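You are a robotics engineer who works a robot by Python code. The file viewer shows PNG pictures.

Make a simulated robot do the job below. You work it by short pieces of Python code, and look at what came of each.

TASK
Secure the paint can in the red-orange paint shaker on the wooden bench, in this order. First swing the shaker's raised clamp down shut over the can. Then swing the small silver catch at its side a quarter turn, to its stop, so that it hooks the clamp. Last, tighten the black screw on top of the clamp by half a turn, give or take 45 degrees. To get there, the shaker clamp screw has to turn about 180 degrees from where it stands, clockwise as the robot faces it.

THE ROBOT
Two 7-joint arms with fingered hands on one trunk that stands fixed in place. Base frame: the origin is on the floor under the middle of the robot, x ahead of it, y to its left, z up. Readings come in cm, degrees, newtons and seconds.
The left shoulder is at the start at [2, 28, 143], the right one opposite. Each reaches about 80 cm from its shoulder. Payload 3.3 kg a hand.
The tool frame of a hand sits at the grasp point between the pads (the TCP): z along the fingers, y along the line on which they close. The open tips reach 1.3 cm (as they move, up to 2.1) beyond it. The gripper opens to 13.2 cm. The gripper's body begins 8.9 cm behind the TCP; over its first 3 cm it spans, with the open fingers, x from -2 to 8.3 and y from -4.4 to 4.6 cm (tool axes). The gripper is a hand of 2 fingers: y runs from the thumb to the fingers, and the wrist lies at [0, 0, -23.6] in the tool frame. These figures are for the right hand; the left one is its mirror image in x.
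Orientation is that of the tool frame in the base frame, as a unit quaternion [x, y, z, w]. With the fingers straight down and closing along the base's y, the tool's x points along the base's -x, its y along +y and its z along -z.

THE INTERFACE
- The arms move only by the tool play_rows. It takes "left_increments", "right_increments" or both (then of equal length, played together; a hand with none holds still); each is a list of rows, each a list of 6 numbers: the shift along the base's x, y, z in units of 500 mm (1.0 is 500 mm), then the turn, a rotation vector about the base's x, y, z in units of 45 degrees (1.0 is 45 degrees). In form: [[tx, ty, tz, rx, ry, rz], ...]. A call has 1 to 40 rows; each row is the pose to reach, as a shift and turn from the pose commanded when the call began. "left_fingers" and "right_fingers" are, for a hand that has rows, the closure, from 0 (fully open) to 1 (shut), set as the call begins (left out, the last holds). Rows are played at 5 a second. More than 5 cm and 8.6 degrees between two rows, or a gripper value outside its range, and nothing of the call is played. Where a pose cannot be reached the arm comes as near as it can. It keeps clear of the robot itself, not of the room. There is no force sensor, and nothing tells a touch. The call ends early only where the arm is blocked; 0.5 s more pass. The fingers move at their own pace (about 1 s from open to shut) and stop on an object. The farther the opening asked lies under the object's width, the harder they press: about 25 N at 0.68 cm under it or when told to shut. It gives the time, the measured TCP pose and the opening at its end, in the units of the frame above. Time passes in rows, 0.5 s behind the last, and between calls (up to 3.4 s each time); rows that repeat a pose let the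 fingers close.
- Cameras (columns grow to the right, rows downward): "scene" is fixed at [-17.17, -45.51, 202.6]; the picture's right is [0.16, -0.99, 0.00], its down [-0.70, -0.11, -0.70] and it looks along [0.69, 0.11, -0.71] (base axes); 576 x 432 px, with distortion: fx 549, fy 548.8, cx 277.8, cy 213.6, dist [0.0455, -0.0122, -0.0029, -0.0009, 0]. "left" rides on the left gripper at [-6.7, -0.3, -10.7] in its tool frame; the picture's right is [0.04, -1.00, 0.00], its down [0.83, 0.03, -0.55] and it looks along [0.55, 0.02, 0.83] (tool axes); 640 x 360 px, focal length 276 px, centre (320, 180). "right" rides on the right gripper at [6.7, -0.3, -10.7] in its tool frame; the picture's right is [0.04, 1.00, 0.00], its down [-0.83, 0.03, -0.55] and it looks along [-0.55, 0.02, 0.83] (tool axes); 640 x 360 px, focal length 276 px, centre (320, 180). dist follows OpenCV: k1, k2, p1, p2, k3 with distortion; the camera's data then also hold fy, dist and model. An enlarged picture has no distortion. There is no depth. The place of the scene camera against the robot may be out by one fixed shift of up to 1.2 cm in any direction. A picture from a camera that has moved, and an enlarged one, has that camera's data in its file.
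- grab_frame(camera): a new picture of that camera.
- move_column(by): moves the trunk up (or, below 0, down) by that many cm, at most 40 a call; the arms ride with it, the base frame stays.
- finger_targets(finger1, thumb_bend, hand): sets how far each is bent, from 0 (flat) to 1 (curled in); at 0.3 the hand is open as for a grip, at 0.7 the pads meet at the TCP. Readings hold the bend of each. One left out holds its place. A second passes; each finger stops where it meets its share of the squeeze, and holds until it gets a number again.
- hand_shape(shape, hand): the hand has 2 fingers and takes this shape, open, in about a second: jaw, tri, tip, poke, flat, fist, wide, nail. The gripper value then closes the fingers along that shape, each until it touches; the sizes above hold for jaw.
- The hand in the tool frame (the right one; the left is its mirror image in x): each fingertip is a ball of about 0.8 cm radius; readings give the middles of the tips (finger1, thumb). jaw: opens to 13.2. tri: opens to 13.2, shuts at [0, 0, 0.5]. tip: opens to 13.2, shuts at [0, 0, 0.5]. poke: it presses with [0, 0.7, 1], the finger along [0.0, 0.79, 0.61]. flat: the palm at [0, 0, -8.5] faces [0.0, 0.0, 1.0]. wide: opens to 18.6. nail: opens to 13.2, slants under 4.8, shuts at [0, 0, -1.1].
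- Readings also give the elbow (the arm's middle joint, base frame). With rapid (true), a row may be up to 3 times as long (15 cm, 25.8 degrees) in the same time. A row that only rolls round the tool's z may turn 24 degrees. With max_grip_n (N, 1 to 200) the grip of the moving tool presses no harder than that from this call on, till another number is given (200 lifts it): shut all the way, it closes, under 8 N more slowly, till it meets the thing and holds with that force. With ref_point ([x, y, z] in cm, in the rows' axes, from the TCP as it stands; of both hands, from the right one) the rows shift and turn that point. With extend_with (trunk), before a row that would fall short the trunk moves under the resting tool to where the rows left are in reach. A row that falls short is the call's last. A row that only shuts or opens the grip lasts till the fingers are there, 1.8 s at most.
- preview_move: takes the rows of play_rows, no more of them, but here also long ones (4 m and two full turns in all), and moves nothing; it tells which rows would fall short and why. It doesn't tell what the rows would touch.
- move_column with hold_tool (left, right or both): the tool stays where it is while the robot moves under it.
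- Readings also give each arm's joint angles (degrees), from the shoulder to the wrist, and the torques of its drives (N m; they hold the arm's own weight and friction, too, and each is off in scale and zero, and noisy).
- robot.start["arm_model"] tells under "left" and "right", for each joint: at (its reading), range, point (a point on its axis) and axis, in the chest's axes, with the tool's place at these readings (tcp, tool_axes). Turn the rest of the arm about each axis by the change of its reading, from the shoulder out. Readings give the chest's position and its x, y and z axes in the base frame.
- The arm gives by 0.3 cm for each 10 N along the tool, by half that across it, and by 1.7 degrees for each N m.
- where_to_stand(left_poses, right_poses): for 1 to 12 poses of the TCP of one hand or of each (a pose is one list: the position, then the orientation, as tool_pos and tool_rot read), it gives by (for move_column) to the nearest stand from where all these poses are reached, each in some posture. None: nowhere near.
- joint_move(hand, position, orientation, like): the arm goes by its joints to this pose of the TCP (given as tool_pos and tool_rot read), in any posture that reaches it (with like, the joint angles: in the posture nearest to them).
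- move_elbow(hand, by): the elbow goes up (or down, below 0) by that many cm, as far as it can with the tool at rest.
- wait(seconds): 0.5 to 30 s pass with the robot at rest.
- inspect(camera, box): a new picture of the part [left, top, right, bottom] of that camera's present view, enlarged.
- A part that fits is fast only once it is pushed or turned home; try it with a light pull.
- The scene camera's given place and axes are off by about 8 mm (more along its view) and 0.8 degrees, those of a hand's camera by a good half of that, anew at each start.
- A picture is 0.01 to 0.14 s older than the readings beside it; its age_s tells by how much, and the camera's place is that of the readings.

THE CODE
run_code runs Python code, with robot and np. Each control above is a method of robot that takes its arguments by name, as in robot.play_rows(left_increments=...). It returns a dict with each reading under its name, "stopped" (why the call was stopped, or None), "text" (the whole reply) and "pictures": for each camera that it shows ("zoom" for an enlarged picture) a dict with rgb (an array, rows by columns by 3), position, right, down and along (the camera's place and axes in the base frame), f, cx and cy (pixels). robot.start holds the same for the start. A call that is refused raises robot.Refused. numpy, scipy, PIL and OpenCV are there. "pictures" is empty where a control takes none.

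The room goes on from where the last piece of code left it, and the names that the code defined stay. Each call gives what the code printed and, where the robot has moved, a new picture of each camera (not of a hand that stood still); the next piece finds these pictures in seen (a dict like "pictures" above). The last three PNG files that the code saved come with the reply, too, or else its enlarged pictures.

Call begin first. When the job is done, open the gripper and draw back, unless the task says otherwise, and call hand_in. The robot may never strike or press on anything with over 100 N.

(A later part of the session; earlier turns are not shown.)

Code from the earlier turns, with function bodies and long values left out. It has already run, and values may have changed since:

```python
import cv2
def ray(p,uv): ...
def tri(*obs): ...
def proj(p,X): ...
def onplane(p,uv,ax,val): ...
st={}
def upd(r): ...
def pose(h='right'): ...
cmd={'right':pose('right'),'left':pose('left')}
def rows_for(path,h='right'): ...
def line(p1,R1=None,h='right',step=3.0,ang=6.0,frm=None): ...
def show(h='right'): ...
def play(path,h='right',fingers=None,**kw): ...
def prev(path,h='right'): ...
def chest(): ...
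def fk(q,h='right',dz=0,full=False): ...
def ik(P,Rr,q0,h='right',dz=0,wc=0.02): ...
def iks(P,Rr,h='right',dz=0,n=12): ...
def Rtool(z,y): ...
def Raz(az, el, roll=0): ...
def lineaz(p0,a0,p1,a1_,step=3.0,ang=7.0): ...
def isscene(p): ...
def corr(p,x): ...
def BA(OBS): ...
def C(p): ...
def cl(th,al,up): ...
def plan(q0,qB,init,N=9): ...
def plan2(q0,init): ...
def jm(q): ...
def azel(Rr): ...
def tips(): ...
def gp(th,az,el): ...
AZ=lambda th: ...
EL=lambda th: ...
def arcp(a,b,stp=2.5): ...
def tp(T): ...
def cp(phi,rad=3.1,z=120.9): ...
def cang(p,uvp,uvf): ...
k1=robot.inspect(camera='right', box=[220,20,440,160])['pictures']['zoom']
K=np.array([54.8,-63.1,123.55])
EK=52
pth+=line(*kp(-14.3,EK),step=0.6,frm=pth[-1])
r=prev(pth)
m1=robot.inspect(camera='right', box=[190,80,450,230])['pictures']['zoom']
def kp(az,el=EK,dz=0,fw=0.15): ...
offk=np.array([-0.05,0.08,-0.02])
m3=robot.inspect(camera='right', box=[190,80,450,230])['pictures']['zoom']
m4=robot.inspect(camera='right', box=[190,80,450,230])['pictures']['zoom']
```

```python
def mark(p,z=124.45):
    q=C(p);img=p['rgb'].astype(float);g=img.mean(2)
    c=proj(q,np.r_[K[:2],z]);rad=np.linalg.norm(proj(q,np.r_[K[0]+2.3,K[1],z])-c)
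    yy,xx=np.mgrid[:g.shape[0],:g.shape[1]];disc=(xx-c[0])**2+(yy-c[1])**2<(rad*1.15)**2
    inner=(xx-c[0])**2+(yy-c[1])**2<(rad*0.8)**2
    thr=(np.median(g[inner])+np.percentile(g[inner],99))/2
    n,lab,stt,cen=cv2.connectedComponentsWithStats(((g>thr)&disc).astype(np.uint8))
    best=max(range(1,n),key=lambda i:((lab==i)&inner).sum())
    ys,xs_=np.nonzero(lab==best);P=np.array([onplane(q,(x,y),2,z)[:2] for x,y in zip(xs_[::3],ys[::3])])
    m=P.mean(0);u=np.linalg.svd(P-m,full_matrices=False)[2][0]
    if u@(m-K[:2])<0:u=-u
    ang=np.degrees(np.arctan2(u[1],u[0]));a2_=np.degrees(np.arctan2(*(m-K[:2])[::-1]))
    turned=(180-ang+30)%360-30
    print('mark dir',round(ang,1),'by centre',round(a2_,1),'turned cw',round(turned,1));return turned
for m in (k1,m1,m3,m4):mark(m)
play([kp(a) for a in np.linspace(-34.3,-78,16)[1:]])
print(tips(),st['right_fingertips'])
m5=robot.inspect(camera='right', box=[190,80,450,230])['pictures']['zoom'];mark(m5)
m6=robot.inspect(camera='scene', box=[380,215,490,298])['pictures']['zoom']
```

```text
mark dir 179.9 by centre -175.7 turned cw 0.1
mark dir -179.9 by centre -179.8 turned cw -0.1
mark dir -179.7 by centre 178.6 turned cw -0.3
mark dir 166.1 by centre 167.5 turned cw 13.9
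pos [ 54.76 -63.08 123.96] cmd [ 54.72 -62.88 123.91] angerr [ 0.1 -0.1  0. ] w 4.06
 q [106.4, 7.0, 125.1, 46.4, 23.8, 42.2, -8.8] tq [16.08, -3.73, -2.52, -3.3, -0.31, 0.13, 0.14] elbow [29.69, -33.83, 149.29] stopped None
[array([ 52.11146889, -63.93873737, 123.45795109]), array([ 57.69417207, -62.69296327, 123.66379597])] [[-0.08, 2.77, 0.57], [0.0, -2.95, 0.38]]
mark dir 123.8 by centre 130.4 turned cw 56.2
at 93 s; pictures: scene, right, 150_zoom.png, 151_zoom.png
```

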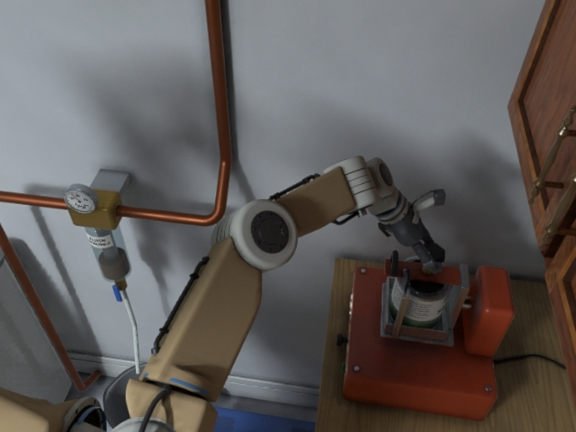

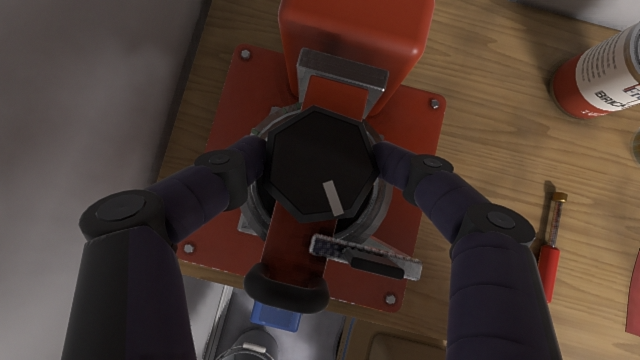

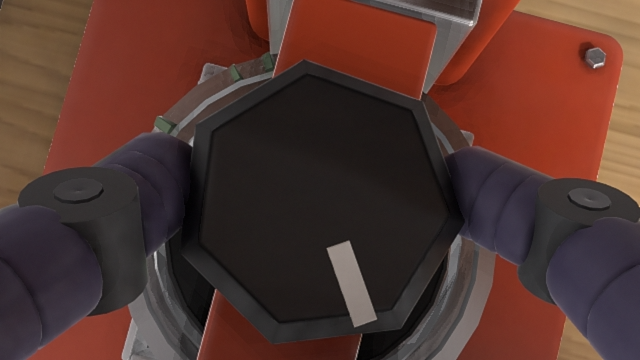

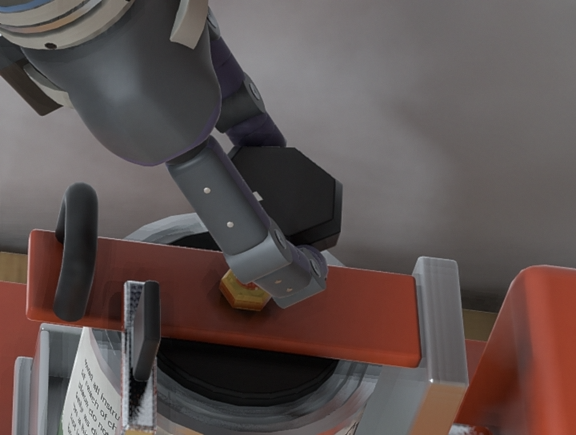

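```python
def regrip(az_from,az_to,dz):
    play([cmd['right']]*5,fingers=0.46)
    pth=line(*kp(az_from,dz=2.5),step=0.8)+[kp(a,dz=2.5) for a in np.linspace(az_from,az_to,14)[1:]]
    pth+=line(*kp(az_to,dz=dz),step=0.6,frm=pth[-1])
    r=prev(pth)
    if 'fall short' not in r['text']: play(pth)
    z=robot.inspect(camera='right', box=[190,80,450,230])['pictures']['zoom'];return mark(z)
T=regrip(-78,-18,0.2)
```

```text
pos [ 54.88 -62.85 124.07] cmd [ 54.72 -62.88 123.91] angerr [0.2 0.  0.2] w 7.14
 q [106.3, 7.3, 125.3, 45.8, 23.8, 42.6, -8.8] tq [15.91, -1.78, -3.47, -2.98, -0.87, -0.09, 0.03] elbow [29.63, -33.86, 149.34] stopped None
every row is in reach
right fingertips at the last pose, as now bent (base frame): [[53.5, -67.3, 123.8], [56.3, -58.9, 123.8]]
pos [ 54.57 -62.97 124.17] cmd [ 54.61 -62.98 124.11] angerr [-0.1  0.1 -0.2] w 7.14
 q [111.8, 17.6, 113.2, 60.9, 56.0, -1.8, -65.7] tq [13.28, -2.81, -3.37, -3.02, -0.47, -0.39, 0.05] elbow [27.61, -39.05, 151.88] stopped None
mark dir 124.3 by centre 124.0 turned cw 55.7
at 99 s; pictures: scene, right, 156_zoom.png
```

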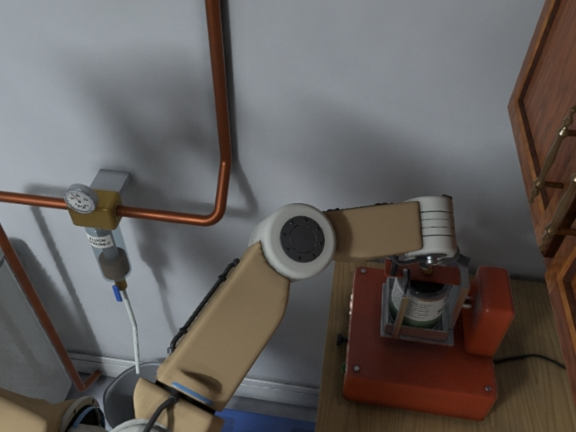

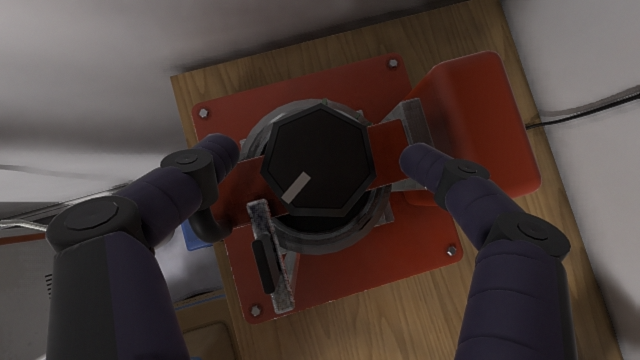

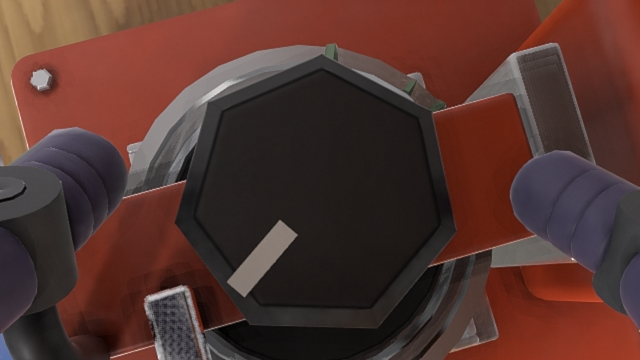

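```python
def stroke(a0,a1_,dz):
    play([kp(a0,dz=dz)]*7,fingers=0.85,max_grip_n=22)
    n=int(abs(a1_-a0)/2.8)+1
    play([kp(a,dz=dz) for a in np.linspace(a0,a1_,n+1)[1:]])
    print(st['right_fingertips'])
    z=robot.inspect(camera='right', box=[190,80,450,230])['pictures']['zoom'];return mark(z)
T=stroke(-18,-78,0.2)
```

```text
pos [ 54.58 -62.97 124.12] cmd [ 54.61 -62.98 124.11] angerr [-0.1  0.1 -0.3] w 4.19
 q [111.8, 17.5, 113.2, 61.0, 55.9, -1.8, -65.6] tq [14.16, -2.46, -4.21, -2.71, -0.83, -0.49, -0.04] elbow [27.46, -39.11, 152.17] stopped None
pos [ 54.68 -63.24 124.27] cmd [ 54.72 -62.88 124.11] angerr [ 0.2 -0.1 -0.4] w 4.02
 q [106.7, 7.2, 125.7, 46.4, 23.1, 42.7, -9.2] tq [15.89, -3.05, -2.17, -3.78, -0.22, 0.1, 0.11] elbow [29.87, -34.19, 149.67] stopped None
[[-0.03, 2.72, 0.5], [0.0, -2.8, 0.31]]
mark dir 71.1 by centre 84.7 turned cw 108.9
at 106 s; pictures: scene, right, 160_zoom.png
```

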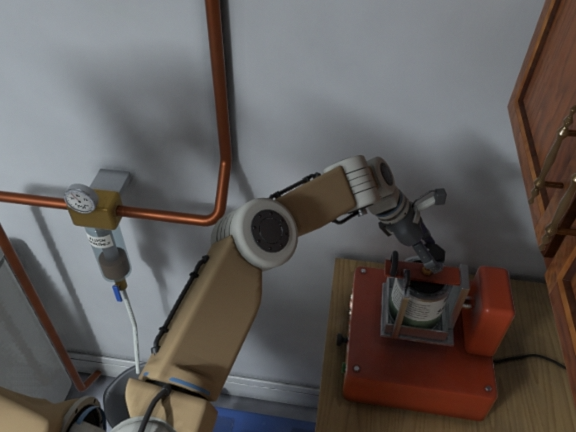

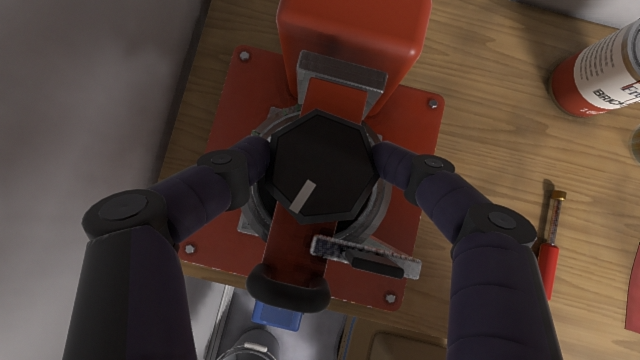

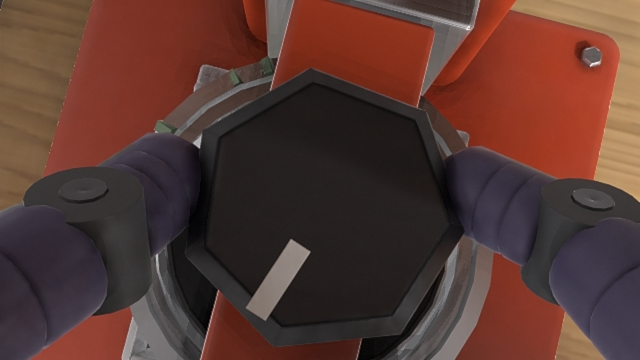

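```python
T=regrip(-78,-19.5,0.05)
T=stroke(-19.5,-70,0.05)
```

```text
pos [ 54.87 -62.82 124.16] cmd [ 54.72 -62.88 124.11] angerr [ 0.2 -0.2 -0.2] w 7.21
 q [106.6, 7.5, 125.9, 45.7, 23.2, 43.1, -9.2] tq [15.76, -1.69, -3.4, -3.04, -0.85, -0.11, 0.01] elbow [30.0, -33.94, 149.27] stopped None
every row is in reach
right fingertips at the last pose, as now bent (base frame): [[53.4, -67.2, 123.6], [56.4, -58.9, 123.7]]
pos [ 54.65 -63.01 124.03] cmd [ 54.61 -62.97 123.96] angerr [ 0.2 -0.1 -0.3] w 7.2
 q [113.0, 17.1, 115.6, 62.7, 53.3, -0.5, -66.1] tq [13.78, -2.7, -3.48, -2.83, -0.4, -0.5, 0.01] elbow [27.58, -38.9, 152.34] stopped None
mark dir 70.8 by centre 76.5 turned cw 109.2
pos [ 54.63 -63.03 124.  ] cmd [ 54.61 -62.97 123.96] angerr [ 0.2 -0.1 -0.2] w 4.2
 q [112.9, 17.2, 115.6, 62.6, 53.4, -0.4, -66.2] tq [13.4, -3.05, -3.55, -2.58, -0.3, -0.32, -0.07] elbow [27.19, -38.96, 152.29] stopped None
pos [ 54.66 -63.13 124.03] cmd [ 54.7  -62.88 123.96] angerr [ 0.3 -0.2  0.1] w 4.13
 q [108.6, 4.8, 122.6, 55.1, 26.2, 31.9, -15.9] tq [16.03, -3.29, -2.78, -3.89, -0.29, -0.1, 0.1] elbow [29.85, -32.88, 150.39] stopped None
[[0.01, 2.87, 0.58], [-0.04, -2.82, 0.4]]
mark dir 27.8 by centre 37.7 turned cw 152.2
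at 119 s; pictures: scene, right, 165_zoom.png, 168_zoom.png
```

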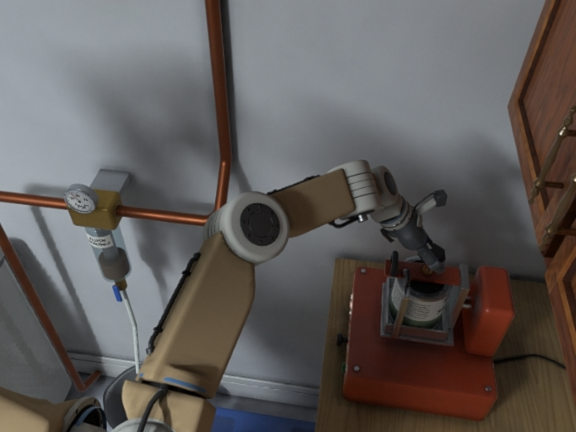

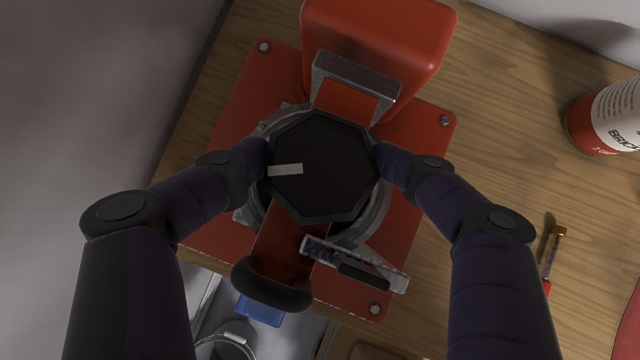

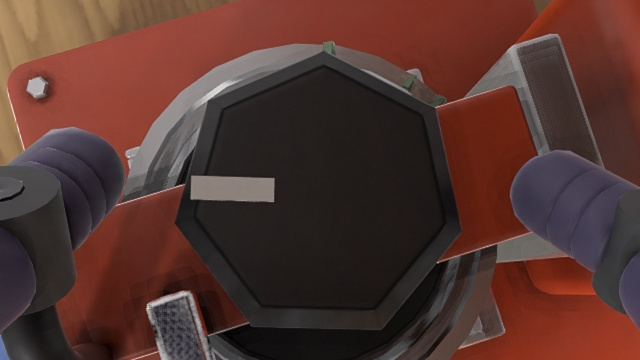

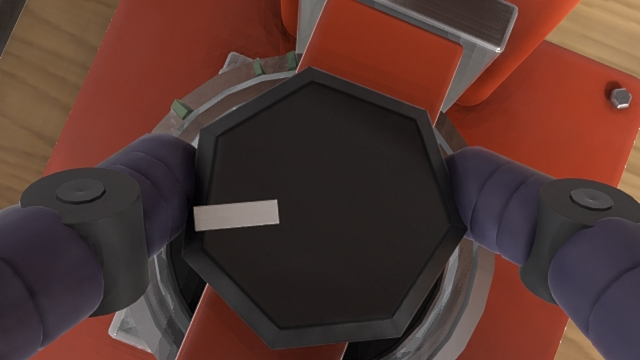

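```python
T=regrip(-70,-13,0.0)
T=stroke(-13,-13-(180-T)-6.5,0.0)
```

```text
pos [ 54.63 -62.91 123.96] cmd [ 54.7  -62.88 123.96] angerr [ 0.4 -0.   0. ] w 7.17
 q [108.5, 4.8, 122.7, 55.0, 26.2, 32.1, -15.8] tq [15.55, -2.02, -3.84, -2.75, -0.89, -0.15, 0.01] elbow [29.86, -32.74, 150.45] stopped None
every row is in reach
right fingertips at the last pose, as now bent (base frame): [[53.9, -67.4, 123.6], [55.9, -58.7, 123.7]]
pos [ 54.6  -62.97 124.01] cmd [ 54.61 -62.99 123.91] angerr [ 0.   0.1 -0.5] w 7.16
 q [111.6, 21.1, 114.4, 56.9, 58.6, -1.2, -69.9] tq [13.83, -3.67, -3.38, -2.68, -0.29, -0.54, -0.03] elbow [26.66, -41.0, 151.79] stopped None
mark dir 102.6 by centre 15.9 turned cw 77.4
pos [ 54.79 -63.03 123.95] cmd [ 54.61 -62.99 123.91] angerr [ 0.2  0.  -0.2] w 4.19
 q [111.6, 21.3, 114.4, 56.6, 58.8, -1.1, -69.8] tq [13.4, -2.74, -3.36, -2.78, -0.35, -0.36, -0.03] elbow [26.62, -40.71, 151.47] stopped None
pos [ 54.71 -63.17 124.08] cmd [ 54.83 -62.9  123.91] angerr [ 0.1 -0.1 31.3] w 4.09
 q [95.2, 18.1, 141.0, 11.7, 3.8, 71.4, -12.9] tq [18.58, -3.07, -1.3, -5.69, -0.78, -0.09, 0.15] elbow [29.23, -38.81, 143.34] stopped None
[[-0.05, 2.85, 0.54], [0.02, -2.87, 0.37]]
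mark dir -42.7 by centre -42.6 turned cw 222.7
at 135 s; pictures: scene, right, 173_zoom.png, 176_zoom.png
```

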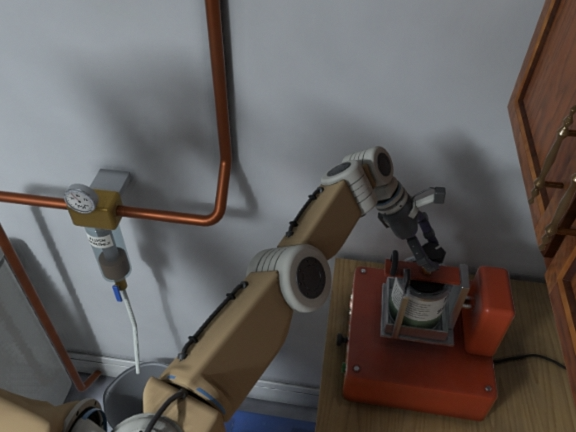

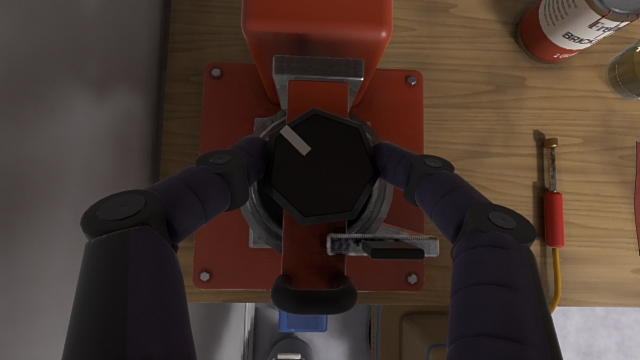

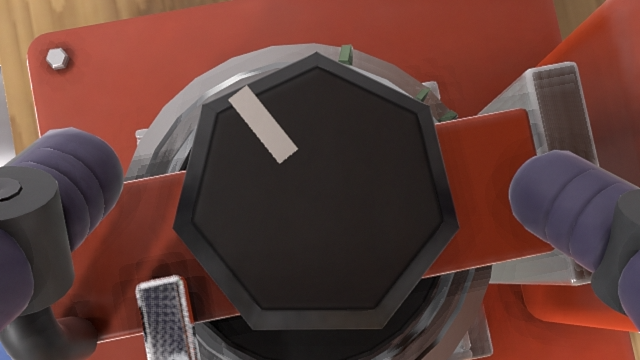

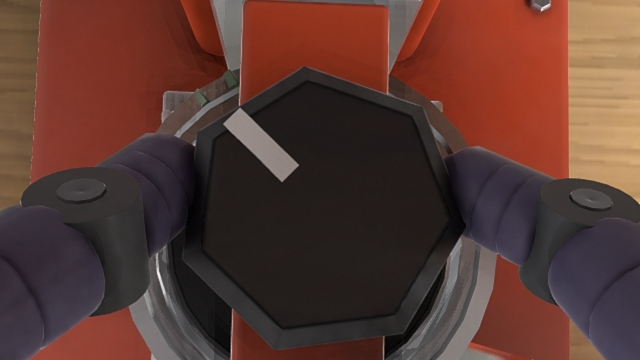

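```python
print(azel(pose()[1]),tips())
r=robot.preview_move(right_increments=[[0,0,0,0,0,0]]);print(r['text'])
cmd['right']=pose()
a_now=azel(pose()[1])[0]
pth=[kp(a) for a in np.linspace(a_now,a_now+40,16)[1:]]
r=prev(pth);print([pth[-1][0]+pth[-1][1].apply(t) for t in st['right_fingertips']])
```

```text
[-9.08026885e+01  5.21312372e+01  5.37347182e-02] [array([ 51.85626657, -63.41994701, 123.62138033]), array([ 57.57626556, -63.45522129, 123.80184438])]
every row is in reach
right fingertips at the last pose, as now bent (base frame): [[51.7, -63.2, 123.7], [57.3, -63.2, 123.8]]
every row is in reach
right fingertips at the last pose, as now bent (base frame): [[52.5, -64.7, 123.5], [56.8, -61.1, 123.6]]
[array([ 52.63456739, -64.9355189 , 123.45193628]), array([ 57.03613477, -61.28215676, 123.62899441])]
at 135 s; pictures: scene
```

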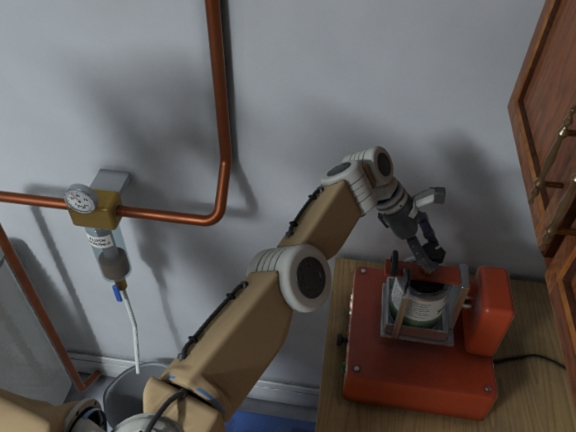

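```python
cmd['right']=(pose()[0]+[-0.17,0.23,0],pose()[1])
pth=[kp(a) for a in np.linspace(a_now,a_now+42,17)[1:]]
r=prev(pth)
if 'fall short' not in r['text']: play(pth)
print(azel(pose()[1]),st['right_fingertips'])
n1=robot.inspect(camera='right', box=[190,80,450,230])['pictures']['zoom'];mark(n1)
```

```text
every row is in reach
right fingertips at the last pose, as now bent (base frame): [[52.8, -64.9, 123.5], [56.9, -61.2, 123.6]]
pos [ 54.77 -63.09 123.96] cmd [ 54.65 -62.91 123.91] angerr [-0.1 -0.4 -0.7] w 4.08
 q [113.7, 5.3, 122.7, 69.0, 30.1, 12.3, -39.8] tq [15.03, -3.98, -2.79, -3.27, 0.54, -0.21, -0.04] elbow [29.16, -32.91, 153.03] stopped None
[-49.23353117  51.66476563   0.31674997] [[-0.05, 2.85, 0.54], [0.02, -2.87, 0.37]]
mark dir -2.4 by centre 0.6 turned cw 182.4
at 138 s; pictures: scene, right, 183_zoom.png
```

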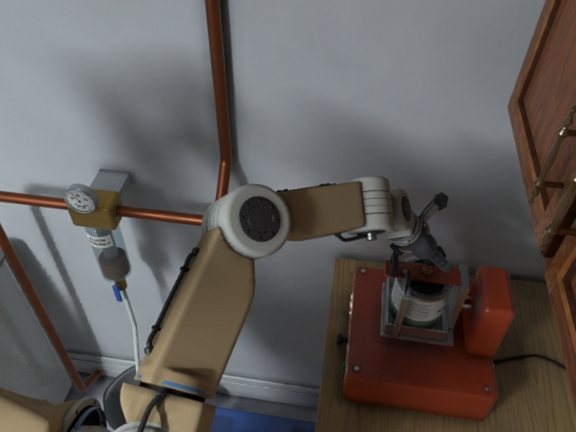

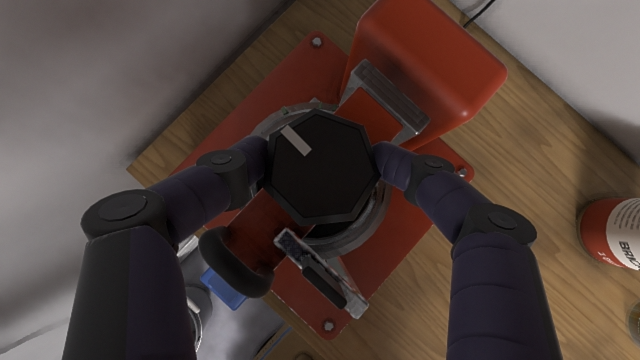

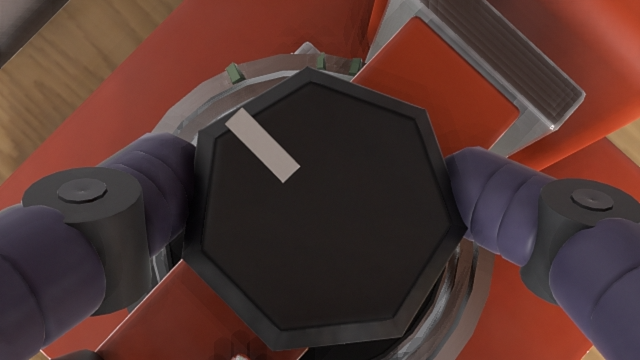

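```python
az=a_now+42
play([cmd['right']]*5,fingers=0.46)
pth=line(*kp(az,dz=3),step=0.8);pth+=line([52,-59.5,131],Raz(-50,48),step=1.0,frm=pth[-1])
r=prev(pth)
if 'fall short' not in r['text']: play(pth)
n2=robot.inspect(camera='right', box=[200,40,460,220])['pictures']['zoom'];mark(n2)
pth=line([51,-53,134],Raz(-55,38),step=1.5,ang=3)
r=prev(pth)
if 'fall short' not in r['text']: play(pth,fingers=0.0,max_grip_n=200)
robot.wait(seconds=2)
n3=robot.inspect(camera='scene', box=[370,235,480,318])['pictures']['zoom']
n4=robot.inspect(camera='right', box=[210,30,450,190])['pictures']['zoom']
```

```text
pos [ 54.7  -62.83 123.99] cmd [ 54.65 -62.91 123.91] angerr [ 0.1 -0.1 -0.3] w 7.18
 q [113.6, 5.4, 122.7, 68.8, 30.5, 12.4, -40.2] tq [14.65, -2.6, -4.14, -3.06, -0.75, -0.33, 0.01] elbow [29.16, -32.91, 153.03] stopped None
every row is in reach
right fingertips at the last pose, as now bent (base frame): [[48.9, -62.6, 130.5], [55.6, -56.9, 130.6]]
pos [ 51.98 -59.35 130.9 ] cmd [ 52.  -59.5 131. ] angerr [0.2 0.2 0.1] w 7.18
 q [123.0, -6.8, 117.2, 85.9, 33.0, 9.4, -41.9] tq [13.31, -1.54, -4.68, -3.24, -0.77, -0.29, 0.02] elbow [27.15, -27.29, 157.83] stopped None
mark dir -2.2 by centre -4.3 turned cw 182.2
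every row is in reach
right fingertips at the last pose, as now bent (base frame): [[47.7, -55.9, 133.6], [54.8, -50.8, 133.7]]
pos [ 51.11 -52.94 133.94] cmd [ 51. -53. 134.] angerr [ 0.   0.1 -0.1] w 13.22
 q [136.5, -17.2, 142.3, 102.3, 0.2, 6.4, -41.6] tq [12.62, 0.12, -4.05, -3.52, -0.94, -0.41, -0.01] elbow [22.94, -21.35, 162.01] stopped None
at 147 s; pictures: scene, right, 188_zoom.png, 192_zoom.png, 193_zoom.png
```

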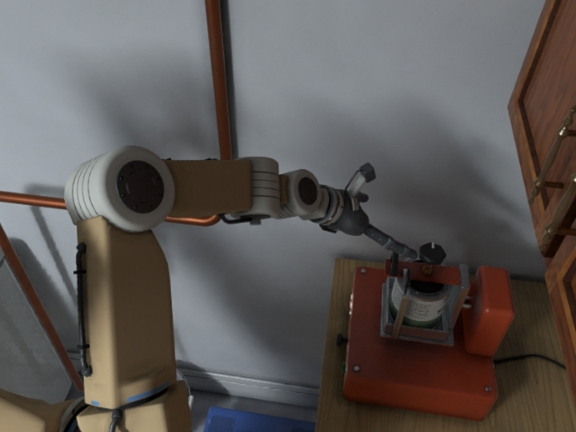

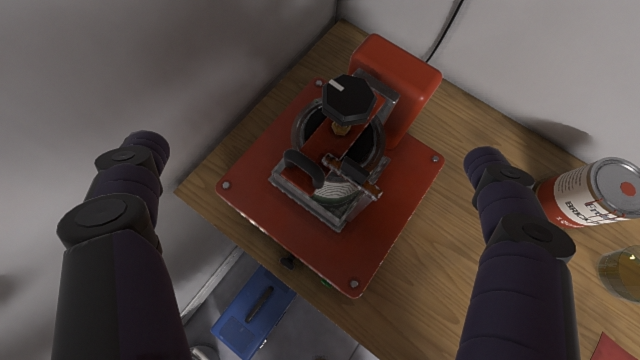

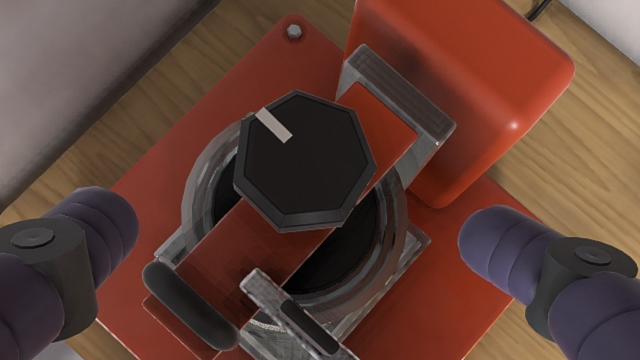

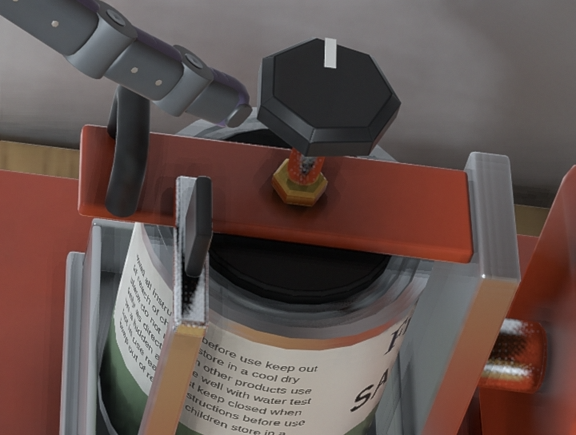

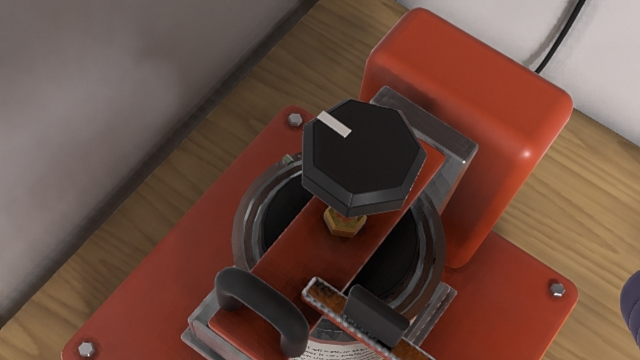

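```python
cang(n4,(1,1),(1,2)) if False else None
pth=line([52,-45,137],Raz(-42,38),step=1.5,ang=3)
r=prev(pth)
if 'fall short' not in r['text']: play(pth)
n5=robot.inspect(camera='scene', box=[370,235,480,318])['pictures']['zoom']
```

```text
right hand would fall short: row 3, 4, 5, 6 (row 3: the arm would meet the robot's body; short by 1.4 cm and 2.0 degrees; another posture of the arm reaches the last pose; with extend_with the robot looks for a place from which the rows are in reach)
right fingertips at the last pose, as now bent (base frame): [[47.4, -50.7, 136.7], [57.3, -39.6, 136.7]]
at 147 s; pictures: scene, 196_zoom.png
```

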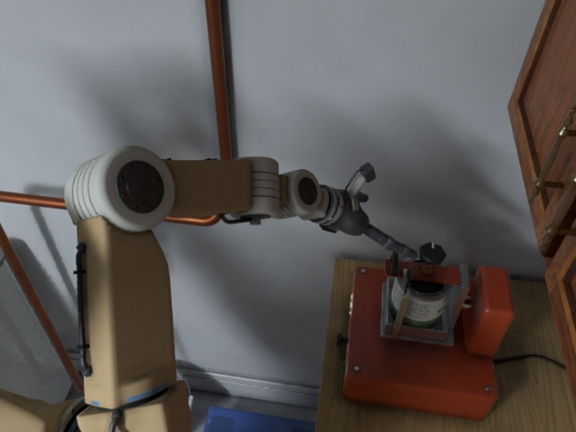

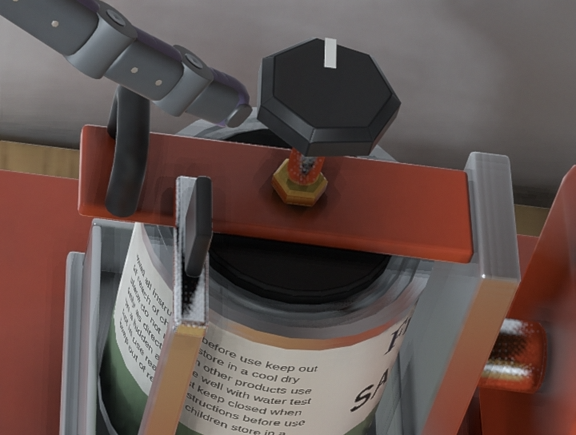

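```python
for P,a in [([52,-48,143],(-42,42)),([52,-52,143],(-50,38)),([51,-53,141],(-55,38))]:
    pth=line(P,Raz(*a),step=1.5,ang=3)
    r=prev(pth)
    if 'fall short' not in r['text']:
        play(pth);break
n5=robot.inspect(camera='scene', box=[370,235,480,318])['pictures']['zoom']
```

```text
every row is in reach
right fingertips at the last pose, as now bent (base frame): [[47.3, -53.7, 142.6], [57.3, -42.6, 142.7]]
pos [ 51.99 -47.92 143.01] cmd [ 52. -48. 143.] angerr [-0.3 -0.2  0.1] w 13.22
 q [149.9, -18.9, 139.0, 99.1, 15.2, 17.5, -54.1] tq [11.35, 0.41, -3.52, -4.04, -0.72, -0.58, 0.01] elbow [17.96, -20.48, 166.63] stopped None
at 149 s; pictures: scene, right, 200_zoom.png
```

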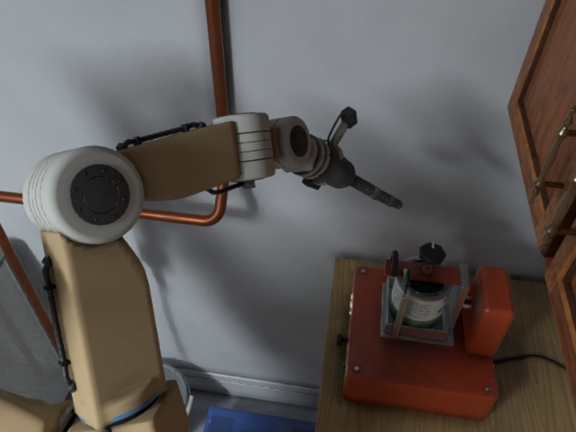

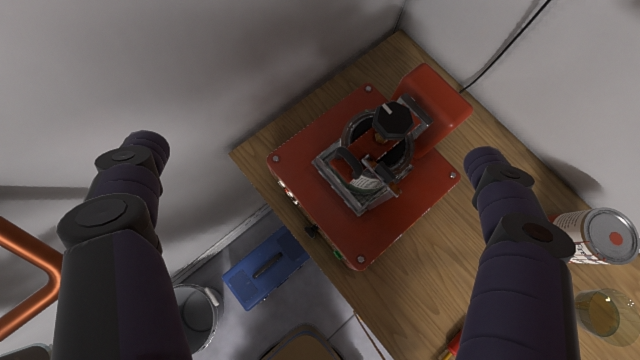

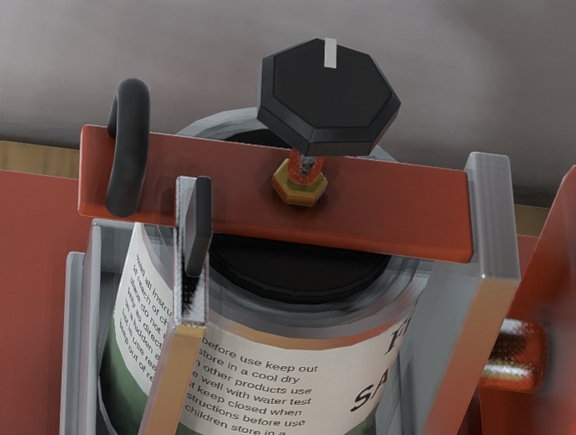

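Request:
hand_in()

```text
Handed in.
```

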